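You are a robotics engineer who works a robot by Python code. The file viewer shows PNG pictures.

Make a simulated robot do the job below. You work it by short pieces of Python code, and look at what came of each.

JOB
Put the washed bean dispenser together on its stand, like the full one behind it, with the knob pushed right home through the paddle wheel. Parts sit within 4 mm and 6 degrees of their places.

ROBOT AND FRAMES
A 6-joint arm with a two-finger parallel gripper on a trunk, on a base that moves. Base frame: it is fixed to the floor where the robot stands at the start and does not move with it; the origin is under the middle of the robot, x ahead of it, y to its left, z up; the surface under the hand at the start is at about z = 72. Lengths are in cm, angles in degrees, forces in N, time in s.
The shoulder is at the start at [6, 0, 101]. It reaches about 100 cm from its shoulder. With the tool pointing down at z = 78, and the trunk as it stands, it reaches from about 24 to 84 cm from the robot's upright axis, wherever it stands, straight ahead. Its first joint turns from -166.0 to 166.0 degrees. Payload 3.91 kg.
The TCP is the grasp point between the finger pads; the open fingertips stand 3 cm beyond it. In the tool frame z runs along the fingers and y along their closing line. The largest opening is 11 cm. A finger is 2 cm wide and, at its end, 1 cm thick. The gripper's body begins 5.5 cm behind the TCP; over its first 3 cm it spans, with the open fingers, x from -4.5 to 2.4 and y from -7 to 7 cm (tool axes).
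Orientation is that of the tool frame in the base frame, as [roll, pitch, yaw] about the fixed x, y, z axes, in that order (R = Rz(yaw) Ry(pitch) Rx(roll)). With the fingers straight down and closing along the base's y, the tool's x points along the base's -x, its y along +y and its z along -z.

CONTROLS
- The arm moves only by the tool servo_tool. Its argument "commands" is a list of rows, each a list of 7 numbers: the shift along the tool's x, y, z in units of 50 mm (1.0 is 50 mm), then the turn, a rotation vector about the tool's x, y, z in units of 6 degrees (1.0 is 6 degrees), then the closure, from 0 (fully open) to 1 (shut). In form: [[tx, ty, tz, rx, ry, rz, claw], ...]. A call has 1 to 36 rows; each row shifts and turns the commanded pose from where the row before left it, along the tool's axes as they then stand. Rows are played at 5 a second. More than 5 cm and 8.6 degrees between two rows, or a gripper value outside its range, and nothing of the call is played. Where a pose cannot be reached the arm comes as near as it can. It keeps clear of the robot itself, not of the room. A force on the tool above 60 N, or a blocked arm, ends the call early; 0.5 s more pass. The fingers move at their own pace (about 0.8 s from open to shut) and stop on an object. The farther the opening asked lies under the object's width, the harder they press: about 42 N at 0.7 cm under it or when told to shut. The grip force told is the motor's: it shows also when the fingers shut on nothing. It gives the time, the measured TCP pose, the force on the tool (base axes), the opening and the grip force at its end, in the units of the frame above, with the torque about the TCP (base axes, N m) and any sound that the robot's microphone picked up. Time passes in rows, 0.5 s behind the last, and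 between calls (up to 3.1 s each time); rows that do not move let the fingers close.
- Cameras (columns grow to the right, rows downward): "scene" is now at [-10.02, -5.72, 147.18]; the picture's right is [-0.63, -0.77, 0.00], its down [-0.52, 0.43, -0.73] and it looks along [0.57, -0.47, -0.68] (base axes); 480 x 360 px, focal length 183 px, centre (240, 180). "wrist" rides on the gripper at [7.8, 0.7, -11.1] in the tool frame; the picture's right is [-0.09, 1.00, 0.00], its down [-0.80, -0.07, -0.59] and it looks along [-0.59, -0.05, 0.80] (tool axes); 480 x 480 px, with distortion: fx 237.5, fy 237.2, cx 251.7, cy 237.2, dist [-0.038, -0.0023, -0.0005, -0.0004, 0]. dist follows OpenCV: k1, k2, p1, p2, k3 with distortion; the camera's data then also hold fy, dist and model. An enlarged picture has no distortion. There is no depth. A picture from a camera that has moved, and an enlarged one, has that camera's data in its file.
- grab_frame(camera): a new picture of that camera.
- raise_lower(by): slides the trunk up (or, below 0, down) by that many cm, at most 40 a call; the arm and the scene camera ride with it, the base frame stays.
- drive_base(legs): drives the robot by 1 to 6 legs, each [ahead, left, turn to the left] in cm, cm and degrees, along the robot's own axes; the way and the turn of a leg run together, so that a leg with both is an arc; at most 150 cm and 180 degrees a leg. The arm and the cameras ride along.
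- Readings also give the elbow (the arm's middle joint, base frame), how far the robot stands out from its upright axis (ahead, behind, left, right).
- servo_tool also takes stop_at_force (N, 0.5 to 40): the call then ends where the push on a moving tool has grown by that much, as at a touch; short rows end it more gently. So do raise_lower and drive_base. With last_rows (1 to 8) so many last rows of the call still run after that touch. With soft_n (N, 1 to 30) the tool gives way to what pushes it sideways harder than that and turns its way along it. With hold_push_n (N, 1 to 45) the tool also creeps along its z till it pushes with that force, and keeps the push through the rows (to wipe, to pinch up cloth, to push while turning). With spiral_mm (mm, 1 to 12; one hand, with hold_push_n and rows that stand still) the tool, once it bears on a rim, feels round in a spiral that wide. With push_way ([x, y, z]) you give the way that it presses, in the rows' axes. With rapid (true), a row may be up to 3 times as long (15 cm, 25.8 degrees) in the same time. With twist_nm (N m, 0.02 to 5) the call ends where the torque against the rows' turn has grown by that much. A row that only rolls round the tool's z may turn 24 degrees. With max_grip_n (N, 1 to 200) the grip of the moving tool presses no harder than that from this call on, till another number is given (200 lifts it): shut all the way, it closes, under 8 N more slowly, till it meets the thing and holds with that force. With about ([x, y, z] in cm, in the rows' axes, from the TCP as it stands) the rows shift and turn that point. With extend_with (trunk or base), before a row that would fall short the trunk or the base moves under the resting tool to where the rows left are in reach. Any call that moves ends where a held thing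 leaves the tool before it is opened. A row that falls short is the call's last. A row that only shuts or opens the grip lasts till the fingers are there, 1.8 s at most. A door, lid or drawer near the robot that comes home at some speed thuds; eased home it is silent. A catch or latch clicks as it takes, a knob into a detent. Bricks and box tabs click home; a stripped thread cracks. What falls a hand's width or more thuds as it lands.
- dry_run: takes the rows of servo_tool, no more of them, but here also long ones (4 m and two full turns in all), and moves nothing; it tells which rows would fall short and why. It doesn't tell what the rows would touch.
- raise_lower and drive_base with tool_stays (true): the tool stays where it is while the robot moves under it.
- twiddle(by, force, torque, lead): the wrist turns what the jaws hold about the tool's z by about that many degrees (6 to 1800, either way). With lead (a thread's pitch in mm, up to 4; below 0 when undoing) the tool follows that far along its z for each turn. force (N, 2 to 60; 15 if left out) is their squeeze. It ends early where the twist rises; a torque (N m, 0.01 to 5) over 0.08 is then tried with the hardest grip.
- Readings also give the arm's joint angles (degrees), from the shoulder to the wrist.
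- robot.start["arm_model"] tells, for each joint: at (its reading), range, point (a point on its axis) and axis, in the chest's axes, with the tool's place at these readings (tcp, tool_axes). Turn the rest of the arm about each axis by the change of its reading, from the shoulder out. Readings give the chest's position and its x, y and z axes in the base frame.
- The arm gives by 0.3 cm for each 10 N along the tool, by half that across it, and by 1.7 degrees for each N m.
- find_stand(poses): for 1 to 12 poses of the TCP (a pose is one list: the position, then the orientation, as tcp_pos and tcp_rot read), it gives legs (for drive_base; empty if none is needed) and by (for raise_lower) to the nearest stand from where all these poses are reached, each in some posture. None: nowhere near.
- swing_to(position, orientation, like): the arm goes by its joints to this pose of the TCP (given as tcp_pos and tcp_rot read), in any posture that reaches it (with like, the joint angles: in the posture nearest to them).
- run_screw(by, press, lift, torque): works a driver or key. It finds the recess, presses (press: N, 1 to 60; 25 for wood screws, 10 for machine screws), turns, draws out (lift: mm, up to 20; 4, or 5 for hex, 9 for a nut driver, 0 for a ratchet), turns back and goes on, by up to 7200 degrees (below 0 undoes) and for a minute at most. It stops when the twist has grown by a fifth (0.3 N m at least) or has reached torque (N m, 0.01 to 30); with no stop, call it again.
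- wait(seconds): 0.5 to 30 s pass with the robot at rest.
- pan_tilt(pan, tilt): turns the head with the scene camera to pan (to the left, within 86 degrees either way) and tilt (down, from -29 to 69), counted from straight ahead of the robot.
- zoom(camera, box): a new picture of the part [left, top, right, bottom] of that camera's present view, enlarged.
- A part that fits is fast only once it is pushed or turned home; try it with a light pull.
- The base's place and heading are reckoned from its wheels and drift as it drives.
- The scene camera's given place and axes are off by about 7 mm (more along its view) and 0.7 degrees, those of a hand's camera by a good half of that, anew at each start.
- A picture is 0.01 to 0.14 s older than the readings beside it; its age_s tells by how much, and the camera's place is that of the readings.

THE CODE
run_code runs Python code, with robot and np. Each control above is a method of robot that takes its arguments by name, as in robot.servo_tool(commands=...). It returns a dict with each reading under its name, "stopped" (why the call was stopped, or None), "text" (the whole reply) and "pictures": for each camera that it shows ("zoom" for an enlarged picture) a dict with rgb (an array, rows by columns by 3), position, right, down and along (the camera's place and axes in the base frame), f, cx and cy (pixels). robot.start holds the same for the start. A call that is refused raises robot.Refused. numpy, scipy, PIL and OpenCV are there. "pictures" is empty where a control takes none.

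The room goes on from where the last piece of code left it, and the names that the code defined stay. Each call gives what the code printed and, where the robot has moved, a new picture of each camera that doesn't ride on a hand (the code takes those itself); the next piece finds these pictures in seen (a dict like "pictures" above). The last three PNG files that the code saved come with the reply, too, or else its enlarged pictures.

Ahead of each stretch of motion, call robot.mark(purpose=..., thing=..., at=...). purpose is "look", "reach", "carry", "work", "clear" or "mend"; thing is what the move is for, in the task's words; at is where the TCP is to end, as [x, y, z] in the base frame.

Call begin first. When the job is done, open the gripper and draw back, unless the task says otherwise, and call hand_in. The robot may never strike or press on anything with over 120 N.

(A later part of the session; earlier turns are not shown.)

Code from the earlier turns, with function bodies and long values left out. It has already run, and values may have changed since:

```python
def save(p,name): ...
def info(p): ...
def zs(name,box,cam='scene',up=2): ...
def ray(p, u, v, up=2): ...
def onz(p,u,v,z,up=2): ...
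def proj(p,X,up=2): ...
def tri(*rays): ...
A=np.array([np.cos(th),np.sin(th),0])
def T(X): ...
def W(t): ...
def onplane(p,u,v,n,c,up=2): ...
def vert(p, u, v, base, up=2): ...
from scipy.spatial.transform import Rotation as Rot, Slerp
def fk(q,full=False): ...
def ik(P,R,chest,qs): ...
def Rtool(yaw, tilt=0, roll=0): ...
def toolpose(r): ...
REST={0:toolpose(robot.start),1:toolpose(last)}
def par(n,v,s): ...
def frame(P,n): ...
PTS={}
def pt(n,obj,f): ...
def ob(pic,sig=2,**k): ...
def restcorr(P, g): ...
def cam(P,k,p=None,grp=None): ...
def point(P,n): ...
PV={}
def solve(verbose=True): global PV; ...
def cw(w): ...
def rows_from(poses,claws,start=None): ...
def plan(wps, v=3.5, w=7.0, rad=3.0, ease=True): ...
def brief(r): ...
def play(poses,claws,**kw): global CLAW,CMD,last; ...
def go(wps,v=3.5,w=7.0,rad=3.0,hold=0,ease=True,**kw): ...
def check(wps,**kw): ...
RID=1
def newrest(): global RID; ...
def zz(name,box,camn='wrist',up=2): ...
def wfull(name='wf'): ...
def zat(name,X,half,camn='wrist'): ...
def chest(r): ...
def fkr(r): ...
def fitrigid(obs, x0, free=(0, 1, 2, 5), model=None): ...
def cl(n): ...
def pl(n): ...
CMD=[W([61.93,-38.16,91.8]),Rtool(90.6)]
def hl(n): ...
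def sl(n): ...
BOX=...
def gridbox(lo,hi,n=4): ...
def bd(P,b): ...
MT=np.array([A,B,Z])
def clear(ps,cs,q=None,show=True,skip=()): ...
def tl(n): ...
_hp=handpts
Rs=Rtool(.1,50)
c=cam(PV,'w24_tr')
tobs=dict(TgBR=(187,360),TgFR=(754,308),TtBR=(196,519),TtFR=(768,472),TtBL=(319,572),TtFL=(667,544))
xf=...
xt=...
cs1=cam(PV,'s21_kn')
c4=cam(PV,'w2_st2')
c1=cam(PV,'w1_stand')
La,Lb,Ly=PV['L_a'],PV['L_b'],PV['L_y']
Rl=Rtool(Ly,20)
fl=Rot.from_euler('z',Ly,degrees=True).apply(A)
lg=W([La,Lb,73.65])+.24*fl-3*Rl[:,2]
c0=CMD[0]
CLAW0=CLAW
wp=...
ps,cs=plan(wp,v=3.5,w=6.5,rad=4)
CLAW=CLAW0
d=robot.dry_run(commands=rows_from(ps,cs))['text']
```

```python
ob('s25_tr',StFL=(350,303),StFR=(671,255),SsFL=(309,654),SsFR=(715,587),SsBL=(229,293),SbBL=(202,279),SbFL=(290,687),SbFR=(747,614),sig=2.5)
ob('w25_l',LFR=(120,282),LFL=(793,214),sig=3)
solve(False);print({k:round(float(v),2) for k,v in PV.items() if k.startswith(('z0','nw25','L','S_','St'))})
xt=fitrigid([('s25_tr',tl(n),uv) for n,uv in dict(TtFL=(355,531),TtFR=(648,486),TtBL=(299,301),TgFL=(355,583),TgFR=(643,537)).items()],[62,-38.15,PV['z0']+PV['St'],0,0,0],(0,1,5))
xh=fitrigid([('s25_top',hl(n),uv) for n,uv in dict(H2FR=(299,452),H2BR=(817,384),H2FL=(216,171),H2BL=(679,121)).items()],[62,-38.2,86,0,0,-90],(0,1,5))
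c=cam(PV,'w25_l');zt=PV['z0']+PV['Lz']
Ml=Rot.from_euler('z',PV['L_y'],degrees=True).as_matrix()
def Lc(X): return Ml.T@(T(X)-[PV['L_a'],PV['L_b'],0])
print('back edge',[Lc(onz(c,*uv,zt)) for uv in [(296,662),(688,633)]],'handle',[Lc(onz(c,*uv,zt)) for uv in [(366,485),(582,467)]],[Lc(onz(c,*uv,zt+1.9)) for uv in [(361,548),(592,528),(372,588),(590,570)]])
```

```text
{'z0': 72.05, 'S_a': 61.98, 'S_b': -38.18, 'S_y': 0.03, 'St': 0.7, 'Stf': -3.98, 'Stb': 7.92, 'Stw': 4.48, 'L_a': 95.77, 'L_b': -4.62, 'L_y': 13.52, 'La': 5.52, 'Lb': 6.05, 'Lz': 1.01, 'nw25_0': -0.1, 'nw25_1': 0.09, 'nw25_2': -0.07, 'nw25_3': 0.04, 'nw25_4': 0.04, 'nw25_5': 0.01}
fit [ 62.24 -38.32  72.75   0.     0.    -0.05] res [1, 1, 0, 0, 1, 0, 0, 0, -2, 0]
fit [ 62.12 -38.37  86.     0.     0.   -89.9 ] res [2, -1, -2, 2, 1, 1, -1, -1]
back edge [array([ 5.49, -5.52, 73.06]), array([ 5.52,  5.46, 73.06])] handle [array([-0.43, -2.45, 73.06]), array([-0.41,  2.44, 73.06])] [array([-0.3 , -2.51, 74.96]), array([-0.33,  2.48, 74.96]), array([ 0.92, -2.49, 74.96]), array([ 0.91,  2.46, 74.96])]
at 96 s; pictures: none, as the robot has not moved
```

```python
La,Lb,Ly=PV['L_a'],PV['L_b'],PV['L_y'];Rl=Rtool(Ly,20)
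lg=W([La,Lb,73.7])+.24*fl-3*Rl[:,2]-W([.03,.12,0]);print(T(lg))
go([(lg,Rl,cw(6.6))],v=2)
r=play([tuple(CMD)],[1.0],max_grip_n=30)
newrest();zat('w26_l',W([La-1,Lb,73.5]),150)
lin=Rl.T@(W([La,Lb,73.06])-CMD[0]);print(lin)
Rq=Rtool(.1,20);lp=W([62.1,-38.32,107.3])-Rq@lin;print(T(lp))
def handpts(w):
    d=_hp(w);d['lid']=gridbox([-5.55,-6.05,-1],[5.55,6.05,0])@(Rl.T@Rot.from_euler('z',Ly,degrees=True).as_matrix()@MT.T).T+lin;return d
wp=[(lg+[0,0,5],Rl,1),(W([76,-14,106]),Rtool(6,20),1),(W([67,-27,113.5]),Rtool(2,20),1),(lp+[0,0,2.5],Rq,1),(lp,Rq,1)]
ps,cs=plan(wp,v=3.3,w=6.5,rad=5);q=clear(ps,cs,skip=('table','lid'));d=robot.dry_run(commands=rows_from(ps,cs))['text'];print(d)
```

```text
[94.98 -4.93 76.52]
t 97.2 stopped None | tcp(T) [95.15 -4.94 76.8 ] cmd [94.98 -4.93 76.52] drot [-0.16  0.27  0.04] F(T) [-0.29 -0.73 -0.6 ] M [ 0.01 -0.   -0.02] w 6.61 grip 0.1 q [20.4, 74.6, 0.0, 42.5, 2.5, 43.1, -6.9]
   > joints allow a turn about the tool's z of: [180.0, -160.0]
t 99.1 stopped None | tcp(T) [95.14 -4.9  76.8 ] cmd [94.98 -4.93 76.52] drot [-0.05  0.19 -0.02] F(T) [ 0.05 -0.09  1.  ] M [-0.03 -0.04  0.03] w 4.93 grip 25.2 q [20.4, 74.6, 0.0, 42.5, 2.6, 43.0, -6.9]
   > mean force: [-0.12, -0.07, 0.38]
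   > joints allow a turn about the tool's z of: [180.0, -160.0]
[0.39 0.11 3.54]
[ 61.26 -38.43 110.76]
0 [95.  -4.9 77.6] [20. 74. 43.  3. 43. -7.] dq 1 0.0 [(5.4, 'lid', 'wall'), (9.1, 'body', 'wall')]
1 [94.9 -5.  80. ] [20. 72. 43.  3. 45. -7.] dq 2 0.0 [(5.5, 'lid', 'wall'), (9.2, 'body', 'wall')]
2 [94.  -5.4 82.7] [20. 68. 46.  2. 46. -6.] dq 4 0.0 [(6.4, 'lid', 'wall'), (10.1, 'body', 'wall')]
3 [92.2 -6.3 85.1] [21. 64. 51.  2. 45. -6.] dq 5 0.0 [(8.3, 'lid', 'wall'), (12.0, 'body', 'wall')]
4 [90.3 -7.2 87.5] [21. 60. 56.  2. 45. -6.] dq 4 0.0 [(10.2, 'lid', 'wall'), (14.0, 'body', 'wall')]
5 [88.5 -8.  89.9] [22. 56. 60.  2. 45. -6.] dq 4 0.0 [(12.1, 'lid', 'wall'), (15.9, 'body', 'wall')]
6 [86.6 -8.9 92.3] [22. 52. 63.  2. 45. -5.] dq 4 0.0 [(14.1, 'lid', 'wall'), (17.9, 'body', 'wall')]
7 [84.7 -9.8 94.7] [23. 48. 66.  2. 46. -5.] dq 4 0.0 [(16.0, 'lid', 'wall'), (18.2, 'body', 'hopper')]
8 [ 82.9 -10.7  97.1] [24. 44. 69.  2. 47. -5.] dq 4 0.0 [(16.7, 'body', 'hopper'), (17.9, 'lid', 'wall')]
9 [ 81.  -11.6  99.5] [24. 40. 72.  2. 48. -5.] dq 4 0.0 [(15.5, 'body', 'hopper'), (16.9, 'lid', 'hopper')]
10 [ 79.2 -12.5 101.9] [25. 37. 74.  2. 50. -5.] dq 4 0.0 [(14.4, 'body', 'hopper'), (15.2, 'lid', 'hopper')]
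11 [ 77.3 -13.5 104.2] [26. 33. 75.  2. 52. -5.] dq 3 0.0 [(13.3, 'body', 'hopper'), (13.4, 'lid', 'hopper')]
12 [ 75.6 -15.1 106.1] [27. 30. 77.  2. 53. -6.] dq 3 0.0 [(11.3, 'lid', 'hopper'), (12.0, 'body', 'hopper')]
13 [ 73.9 -17.  107.7] [30. 28. 78.  3. 55. -7.] dq 3 0.0 [(9.0, 'lid', 'hopper'), (10.8, 'body', 'hopper')]
14 [ 72.3 -19.4 109.1] [ 32.  25.  78.   3.  57. -10.] dq 3 0.0 [(6.5, 'lid', 'hopper'), (10.1, 'body', 'hopper')]
15 [ 70.7 -21.7 110.5] [ 35.  23.  79.   4.  59. -12.] dq 3 0.0 [(4.3, 'lid', 'hopper'), (10.0, 'fing', 'hopper')]
16 [ 69.  -24.1 111.8] [ 38.  22.  79.   5.  60. -15.] dq 3 0.0 [(3.0, 'lid', 'hopper'), (7.9, 'fing', 'hopper')]
17 [ 67.5 -26.5 112.8] [ 42.  20.  79.   6.  62. -17.] dq 3 0.0 [(3.3, 'lid', 'hopper'), (6.3, 'fing', 'hopper')]
18 [ 66.  -29.2 113.3] [ 45.  20.  78.   7.  63. -21.] dq 4 0.0 [(3.8, 'lid', 'hopper'), (5.4, 'fing', 'hopper')]
19 [ 64.5 -31.9 113.4] [ 49.  19.  78.   8.  64. -24.] dq 4 0.0 [(3.9, 'lid', 'hopper'), (5.2, 'fing', 'hopper')]
20 [ 63.1 -34.7 113.3] [ 53.  20.  78.   9.  65. -28.] dq 4 0.0 [(3.9, 'lid', 'hopper'), (5.2, 'fing', 'hopper')]
21 [ 61.7 -37.5 113.3] [ 57.  20.  77.  11.  66. -32.] dq 4 0.0 [(3.8, 'lid', 'hopper'), (5.1, 'fing', 'hopper')]
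22 [ 61.3 -38.4 111.9] [ 59.  21.  78.  11.  64. -34.] dq 2 0.0 [(2.4, 'lid', 'hopper'), (3.7, 'fing', 'hopper')]
23 [ 61.3 -38.4 110.8] [ 59.  22.  79.  11.  62. -34.] dq 2 0.0 [(1.3, 'lid', 'hopper'), (2.6, 'fing', 'hopper')]
every row is in reach
at 99 s; pictures: scene, w26_l.png
```

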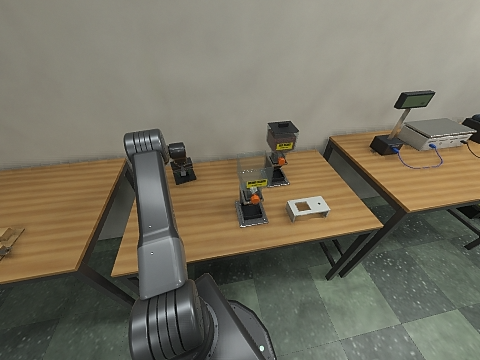

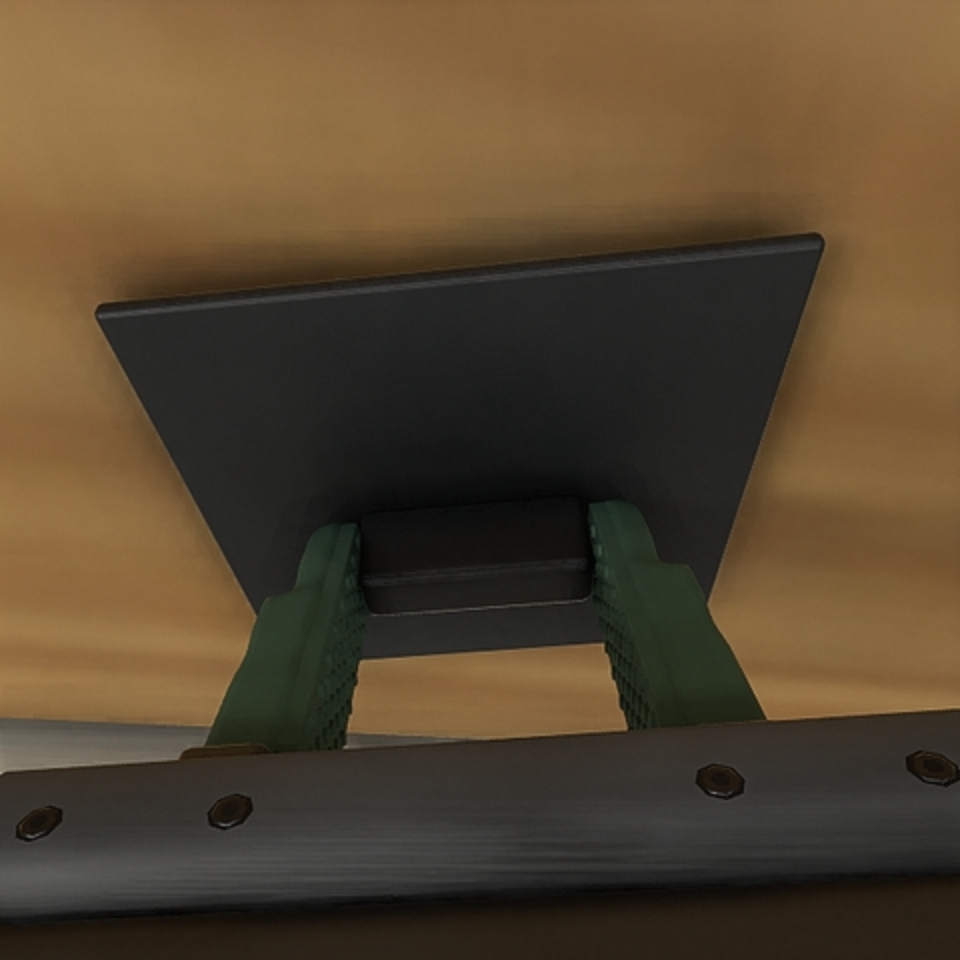

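```python
robot.mark(purpose='carry',thing='lid onto the hopper',at=(lp-[0,0,2]).tolist())
play(ps,cs)
newrest();zat('w27_l',W([61,-38.3,106]),150);zat('s27_top',W([62,-38.3,105]),30,'scene');wfull()
```

```text
t 105.0 stopped None | tcp(T) [ 61.5  -38.53 110.71] cmd [ 61.26 -38.43 110.76] drot [0.09 0.2  0.33] F(T) [ 0.45  0.02 -1.7 ] M [0.   0.   0.03] w 4.93 grip 25.1 q [58.7, 21.8, 0.0, 78.5, 11.2, 63.0, -34.1]
   > joints allow a turn about the tool's z of: [200.0, -130.0]
at 105 s; pictures: scene, w27_l.png, s27_top.png, wf.png
```

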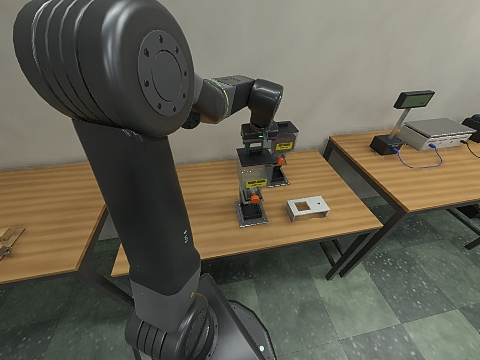

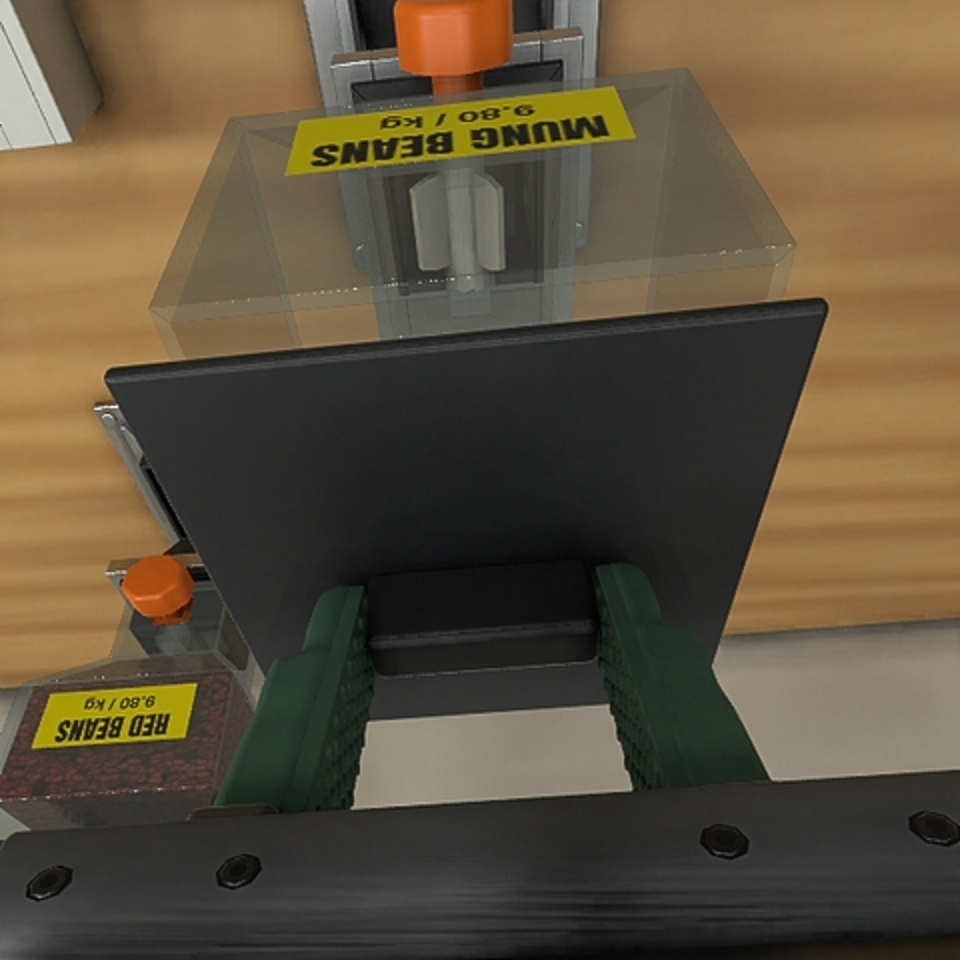

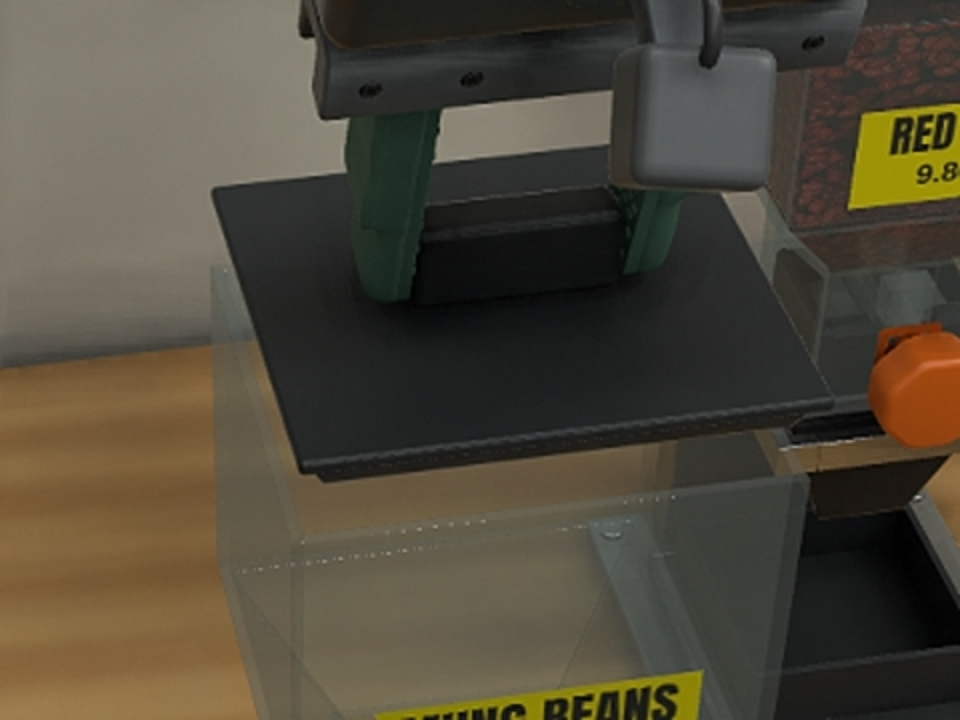

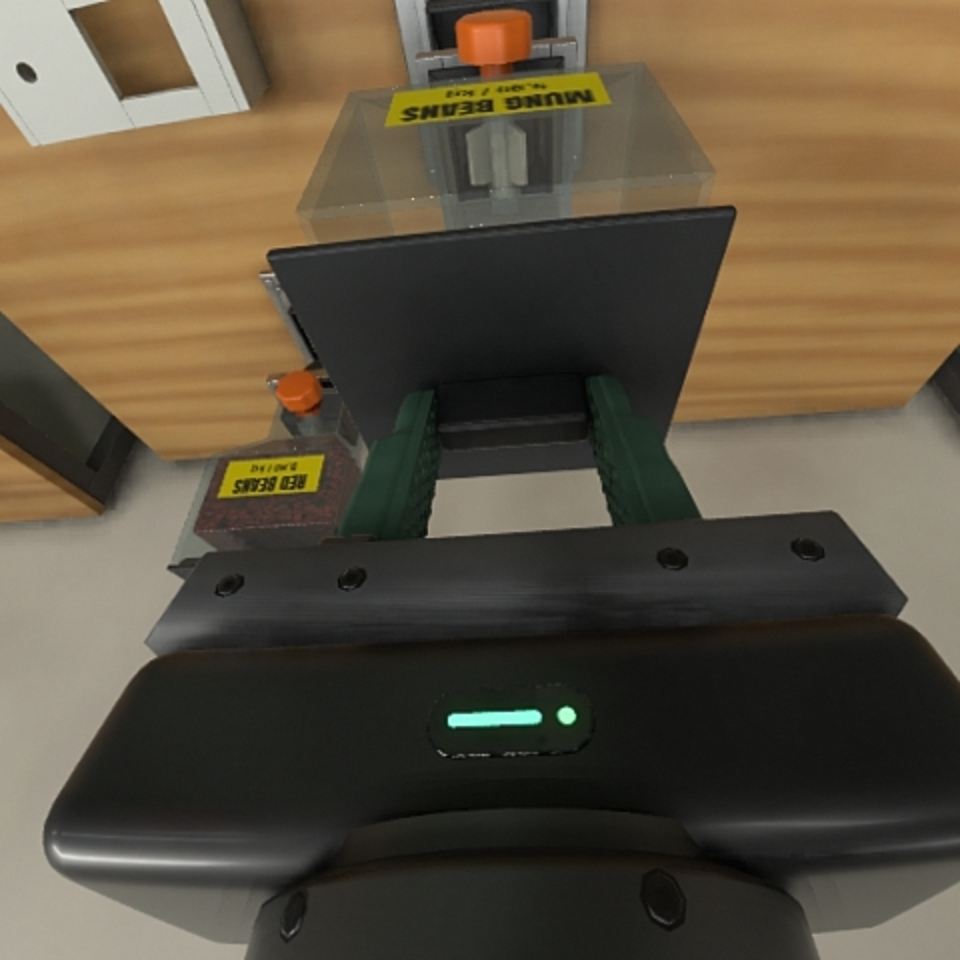

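```python
zz('w27_kn',[205,0,295,90])
def ll(n): v=np.array(PTS[n][1](PV));v[2]=0;return v
ow=[('w27_l',ll('LFR'),(104,381)),('w27_l',ll('LFL'),(829,309))];os_=[('s27_top',ll('LFL'),(300,468)),('s27_top',ll('LFR'),(834,401)),('s27_top',ll('LBL'),(211,188))]
xl=fitrigid(ow+os_,[62,-38.3,107.3,0,0,0],range(6))
hw=[('w27_l',hl(n),uv) for n,uv in dict(H2FR=(797,244),H2BR=(149,308),H1FR=(688,68),H1BR=(229,118)).items()];hs=[('s27_top',hl(n),uv) for n,uv in dict(H2FR=(293,545),H2BR=(809,476),H2FL=(210,265)).items()]
xh=fitrigid(hw+hs,[62,-38.2,86,0,0,-90],range(6));print('rim centre',xh[:3]+Rot.from_rotvec(np.radians(xh[3:])).apply([0,0,PV['Hz2']]))
fitrigid(ow,[62,-38.3,xl[2],0,0,0],(0,1,5));fitrigid(hw[:2],[62,-38.2,xh[2],0,0,-90],(0,1,5))
```

```text
fit [ 62.23 -38.51 107.16   0.65   0.8    0.49] res [0, -5, -7, -2, -1, -9, -4, -5, -1, 0]
fit [ 62.17 -38.3   86.06   0.01   0.02 -89.96] res [-5, -1, -1, -1, -3, -2, 1, 0, -2, -5, -4, 0, -2, -2]
rim centre [ 62.18 -38.3  105.  ]
fit [ 62.31 -38.43 107.16   0.     0.     0.33] res [7, -2, -6, -1]
fit [ 62.19 -38.25  86.06   0.     0.   -90.  ] res [-2, -1, 2, -1]
at 105 s; pictures: w27_kn.png
```

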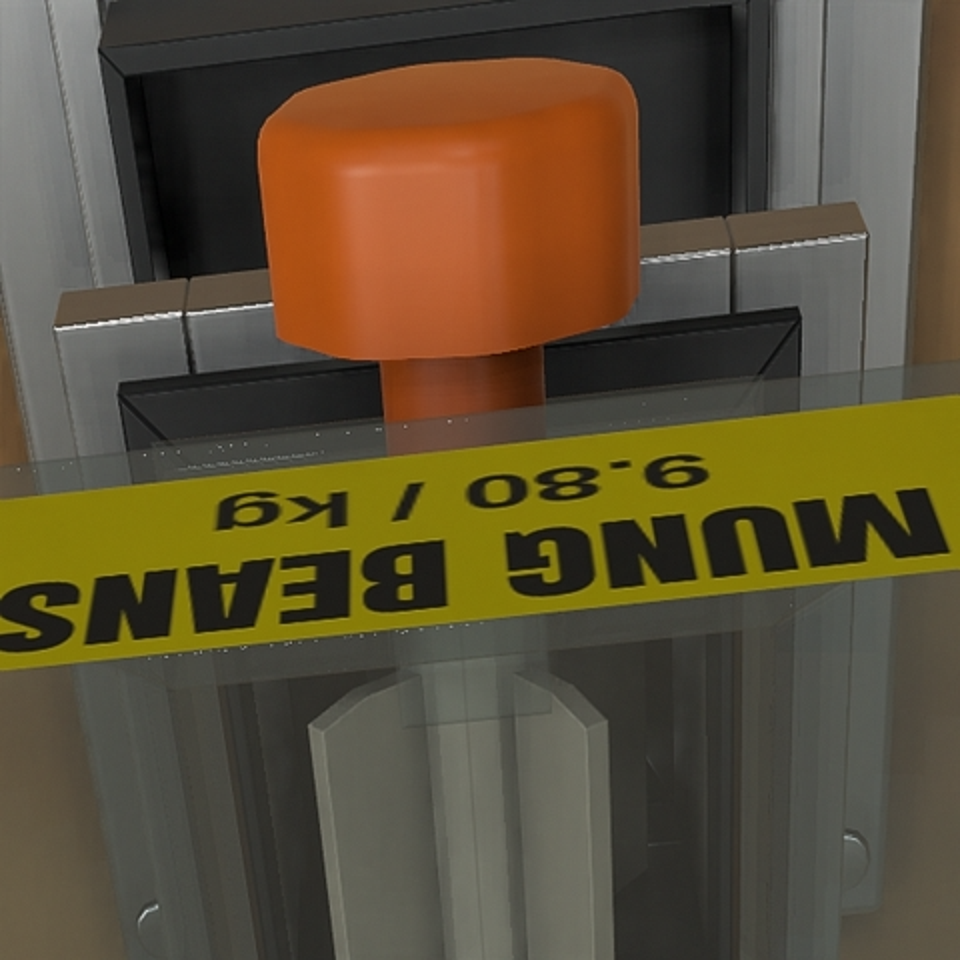

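```python
X,e=tri(ray(cam(PV,'w27_kn'),445,100),ray(cam(PV,'s21_kn2'),520,472));print('knob face',T(X),e)
c0=CMD[0];Rq2=Rtool(-.2,20)
ps,cs=plan([(c0+W([-.08,.19,-.5]),Rq2,1),(c0+W([-.08,.19,-2.25]),Rq2,1)],v=0.4,rad=.2)
r=play(ps,cs,stop_at_force=4)
newrest();zat('w28_l',W([61,-38.3,104]),150);zat('s28_top',W([62,-38.3,104]),30,'scene')
```

```text
knob face [ 56.32 -38.18  87.76] [0.01, 0.01]
t 107.1 stopped stopped in row 8: the force on the tool changed by as much as was asked; the commanded pose now lies on the row's line, as far along as the tool got | tcp(T) [ 61.21 -38.28 108.93] cmd [ 61.21 -38.28 108.93] drot [0. 0. 0.] F(T) [ 0.13  0.18 -0.1 ] M [-0.08  0.02  0.02] w 4.93 grip 25.0 q [58.4, 22.2, 0.0, 81.2, 11.4, 59.4, -34.1]
   > joints allow a turn about the tool's z of: [200.0, -130.0]
   > stopped in row 8: the force on the tool changed by as much as was asked; the commanded pose now lies on the row's line, as far along as the tool got
at 107 s; pictures: scene, w28_l.png, s28_top.png
```

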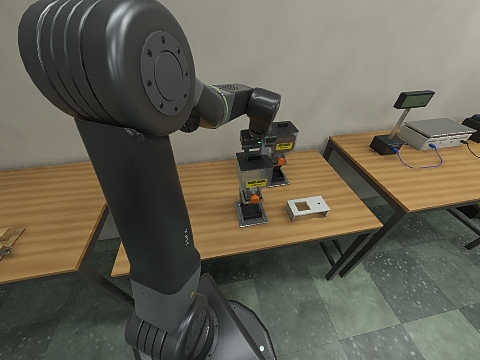

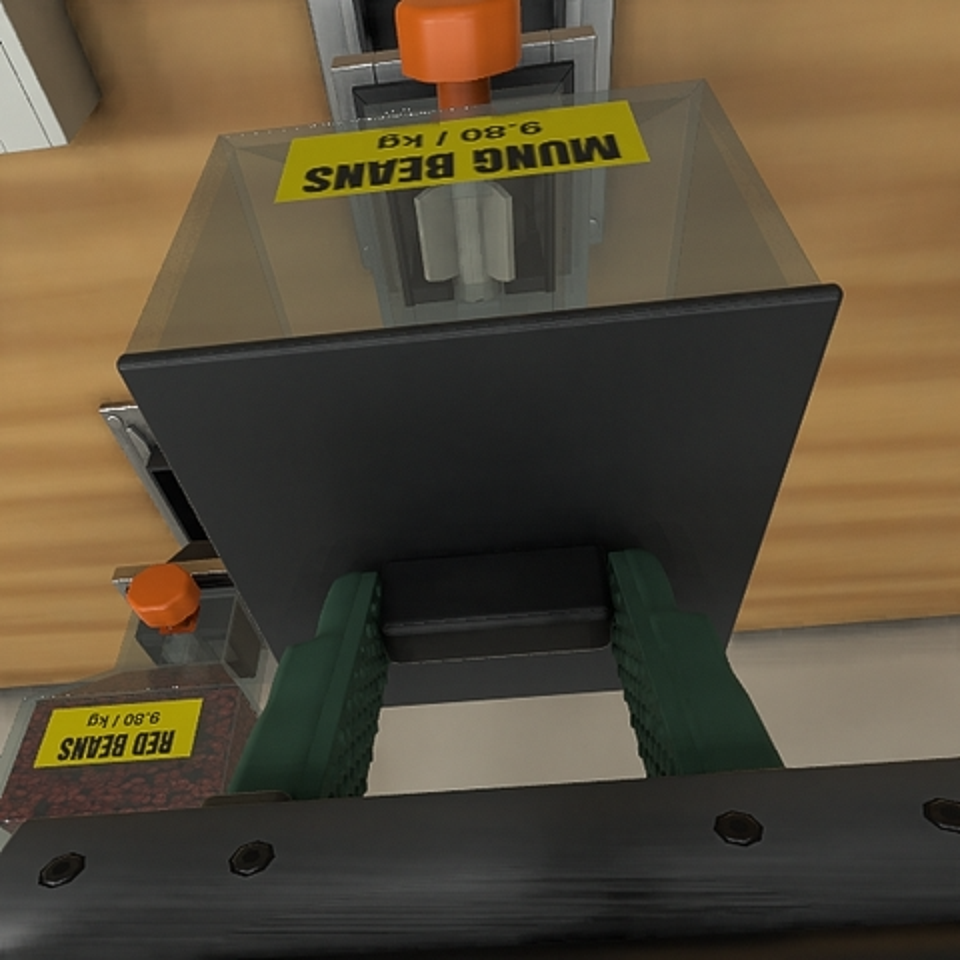

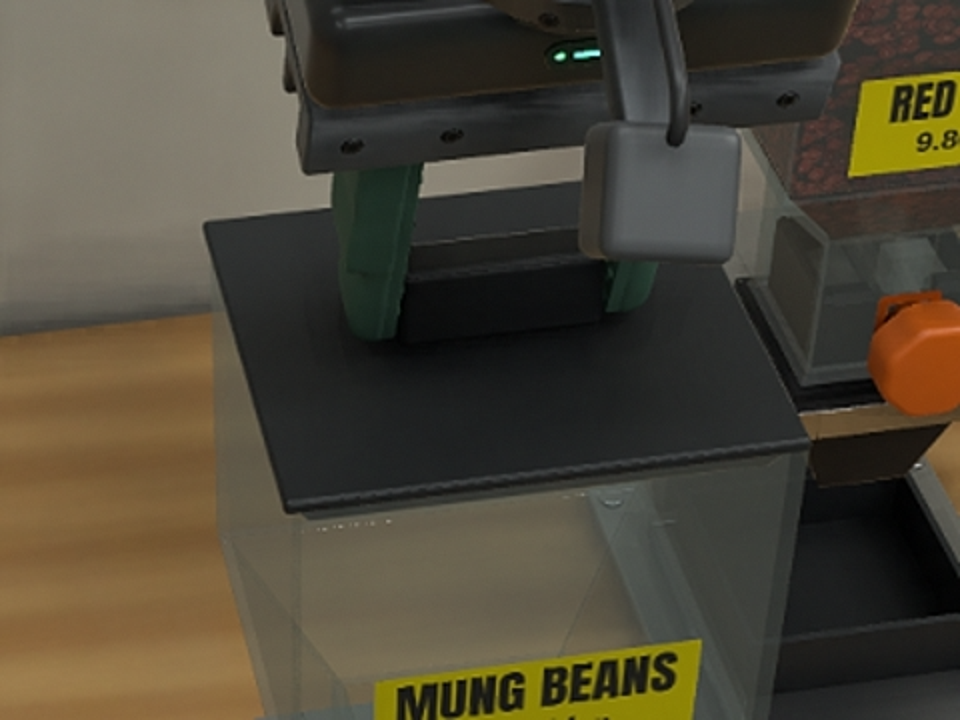

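```python
zz('w28_kn',[205,0,295,90]);zz('w28_wh',[212,40,292,120]);zat('s28_kn',W([59,-38.3,88]),10,'scene')
```

```text
at 107 s; pictures: w28_kn.png, w28_wh.png, s28_kn.png
```

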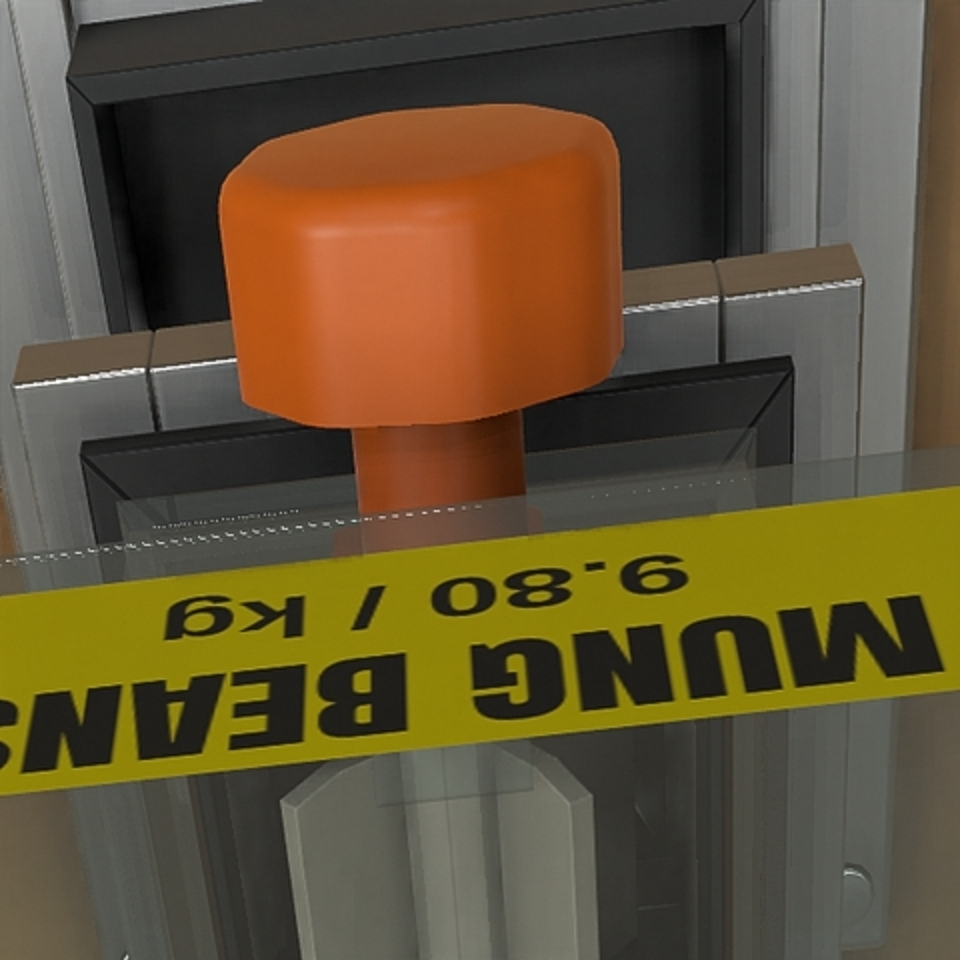

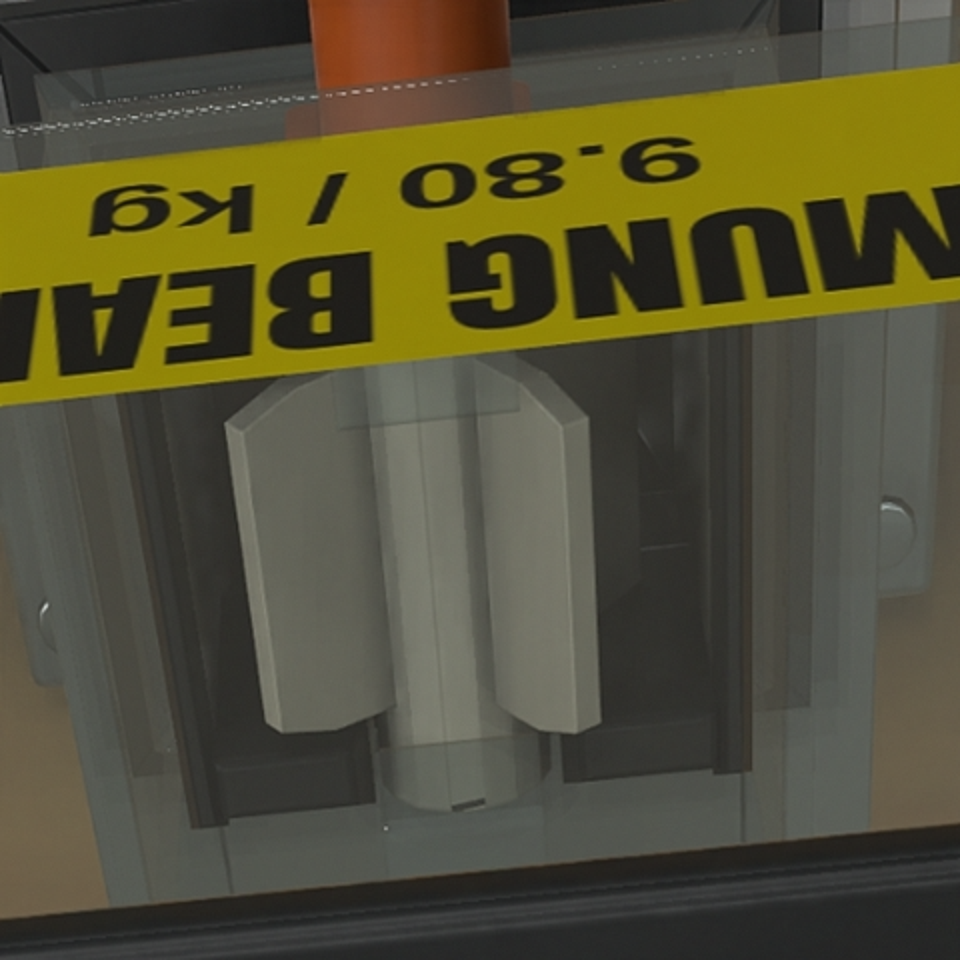

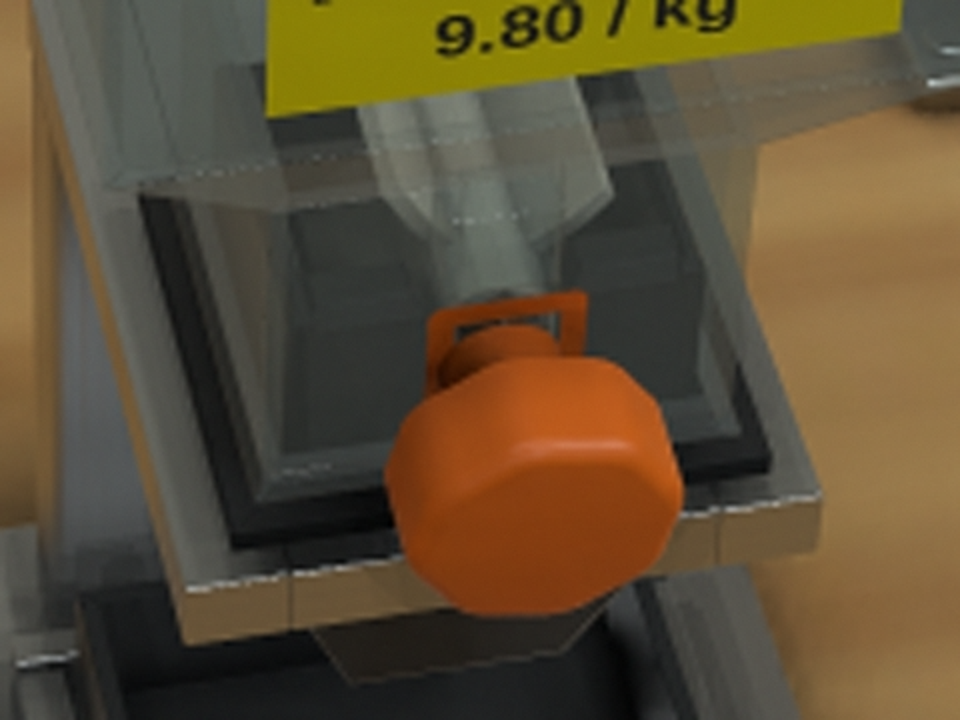

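```python
ob('w28_kn',StFL=(863,281),StFR=(12,387),sig=4)
ob('s28_kn',StFL=(185,590),StFR=(821,494),sig=4)
solve(False);print({k:round(float(v),2) for k,v in PV.items() if k.startswith(('z0','nw28','S_','Sz'))})
ow=[('w28_wh',pl(n),uv) for n,uv in dict(PoFR=(225,425),PuFR=(243,434),PoBR=(266,724),PuBR=(281,733),PuFL=(563,429),PoFL=(588,420),PuBL=(578,734),PoBL=(601,724)).items()]
xw=fitrigid(ow+[('s28_kn',pl('PoFR'),(613,194)),('s28_kn',pl('PoFL'),(382,201))],[61.9,-38.3,88.1,10,0,0],range(6))
xc=fitrigid([('w28_kn',cl('CfFL'),(794,370)),('w28_kn',cl('CfFR'),(80,455)),('w28_wh',cl('CfBL'),(812,706)),('s28_kn',cl('CfFL'),(231,540)),('s28_kn',cl('CfFR'),(772,459)),('s28_kn',cl('CfBL'),(139,195))],[62,-38.2,86,0,0,0],(0,1,2,5))
X,e=tri(ray(cam(PV,'w28_kn'),418,147),ray(cam(PV,'s28_kn'),542,533));print('knob face',T(X),e)
X,e=tri(ray(cam(PV,'w28_kn'),385,232),ray(cam(PV,'s28_kn'),560,445));print('knob top edge',T(X),e)
X,e=tri(ray(cam(PV,'w28_kn'),415,426),ray(cam(PV,'s28_kn'),547,358));print('knob top back edge',T(X),e)
print('tip',T(onz(cam(PV,'w28_wh'),468,806,88.8)))
xl=fitrigid([('w28_l',ll('LFR'),(117,368)),('w28_l',ll('LFL'),(843,294)),('s28_top',ll('LFL'),(283,504)),('s28_top',ll('LFR'),(812,439)),('s28_top',ll('LBL'),(203,223))],[62,-38.3,105.3,0,0,0],range(6))
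```

```text
{'z0': 72.02, 'S_a': 61.98, 'S_b': -38.17, 'S_y': 0.02, 'Sz': 13.54, 'nw28_0': 0.04, 'nw28_1': -0.07, 'nw28_2': 0.01, 'nw28_3': -0.05, 'nw28_4': -0.03, 'nw28_5': -0.0}
fit [ 62.   -38.23  88.17  10.83  -0.99  -0.51] res [0, 0, -1, 1, 0, 0, 1, 1, 0, 0, 1, -2, -1, 0, -1, -1, -1, 2, -4, -6]
fit [ 61.93 -38.23  85.83   0.     0.    -0.08] res [-4, -1, 2, 0, -5, -5, 0, -2, -5, 0, -3, -9]
knob face [ 56.04 -38.1   88.  ] [0.02, 0.02]
knob top edge [ 56.29 -38.39  89.39] [0.07, 0.07]
knob top back edge [ 57.52 -38.38  89.77] [0.04, 0.04]
tip [ 64.53 -38.25  88.8 ]
fit [ 61.96 -38.17 105.31  -0.02   0.15  -0.16] res [-2, -1, -2, 0, -1, -1, -4, -1, -2, 0]
at 107 s; pictures: none, as the robot has not moved
```

```python
CMD=[c0+W([-.08,.19,-1.82]),Rq2]
end=CMD[0]+W([-9,3,10])
robot.mark(purpose='clear',thing='lid',at=end.tolist())
play([tuple(CMD)],[cw(7)],max_grip_n=200)
go([(CMD[0]-5*Rq2[:,2],Rq2,cw(8)),(end,Rq2,0)],v=2.5)
newrest();zat('s29_all',W([70,-46,90]),52,'scene');zat('s29_kn',W([60,-38.3,83]),26,'scene');zat('w29',W([61,-38.3,97]),130)
```

```text
t 107.9 stopped None | tcp(T) [ 61.16 -38.31 108.92] cmd [ 61.18 -38.24 108.94] drot [-0.  -0.1  0.1] F(T) [ 0.34  0.64 -0.1 ] M [0.01 0.07 0.03] w 7.03 grip 0.1 q [58.5, 22.2, 0.0, 81.2, 11.5, 59.4, -34.2]
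   > mean force: [0.02, -0.04, -0.68]
   > joints allow a turn about the tool's z of: [200.0, -130.0]
t 110.1 stopped None | tcp(T) [ 52.3  -35.36 118.93] cmd [ 52.18 -35.24 118.94] drot [0.28 0.3  0.  ] F(T) [ 0.24 -0.44 -0.3 ] M [-0.02 -0.   -0.02] w 11.0 grip 0.1 q [61.5, 7.2, 0.0, 82.5, 11.2, 73.9, -34.2]
   > joints allow a turn about the tool's z of: [200.0, -130.0]
at 110 s; pictures: scene, s29_all.png, s29_kn.png, w29.png
```

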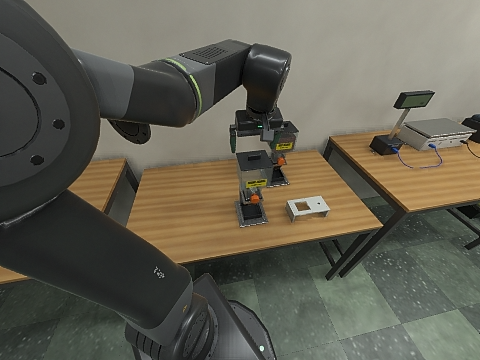

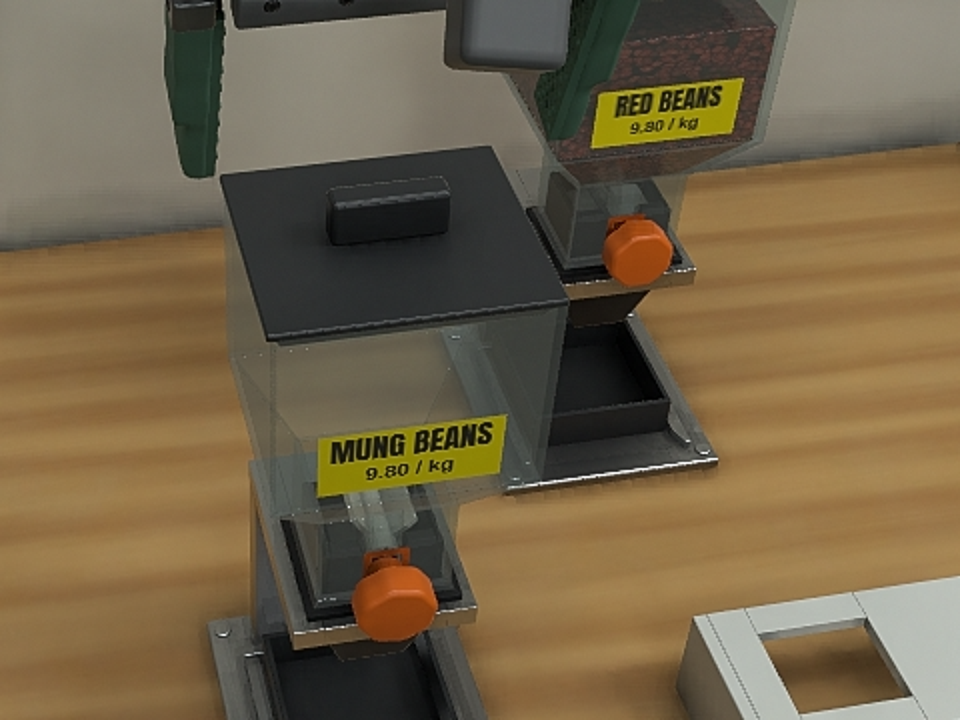

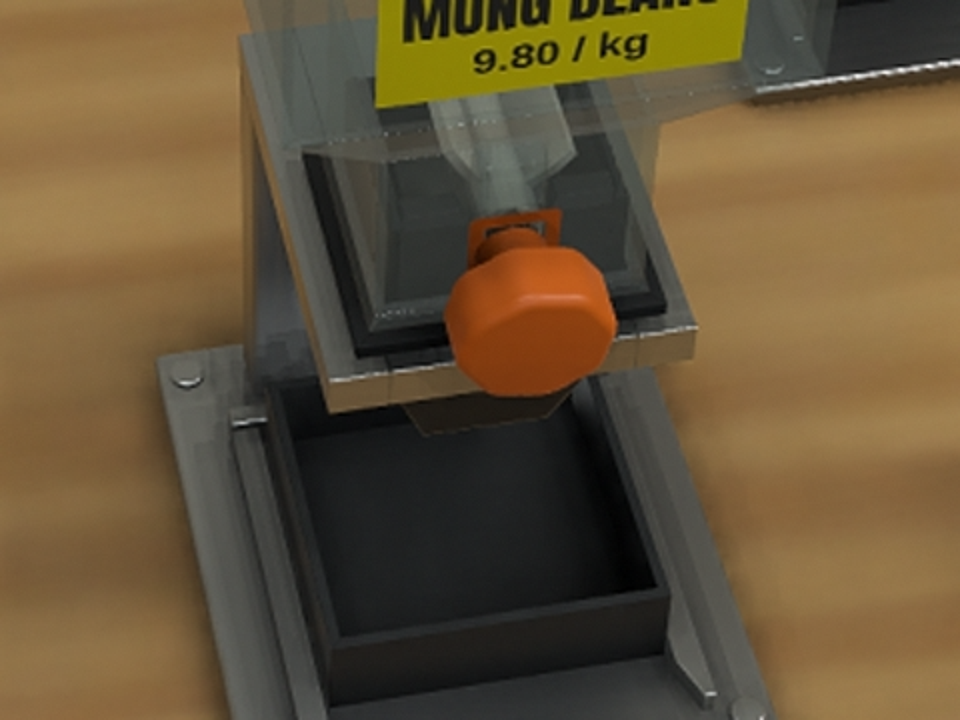

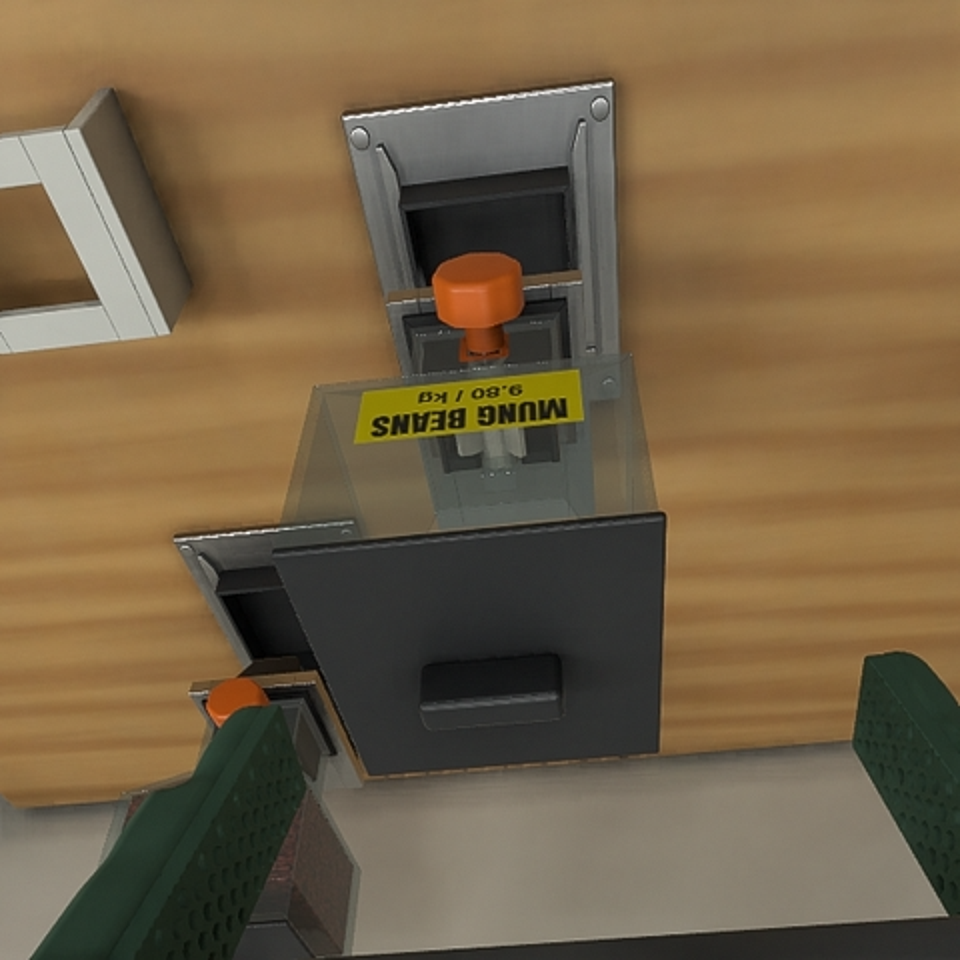

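```python
zat('w29_kn',W([58.3,-38.3,88]),24)
```

```text
at 110 s; pictures: w29_kn.png
```

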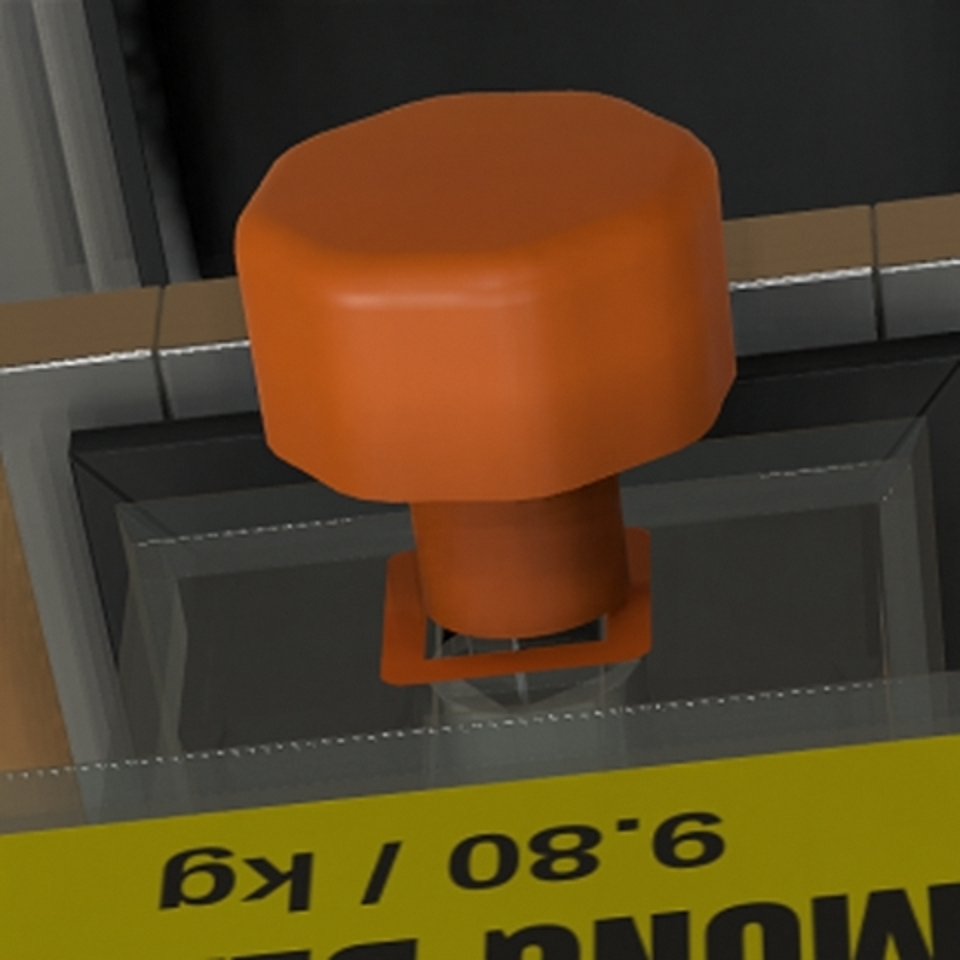

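Request:
hand_in()

```text
Handed in.
```

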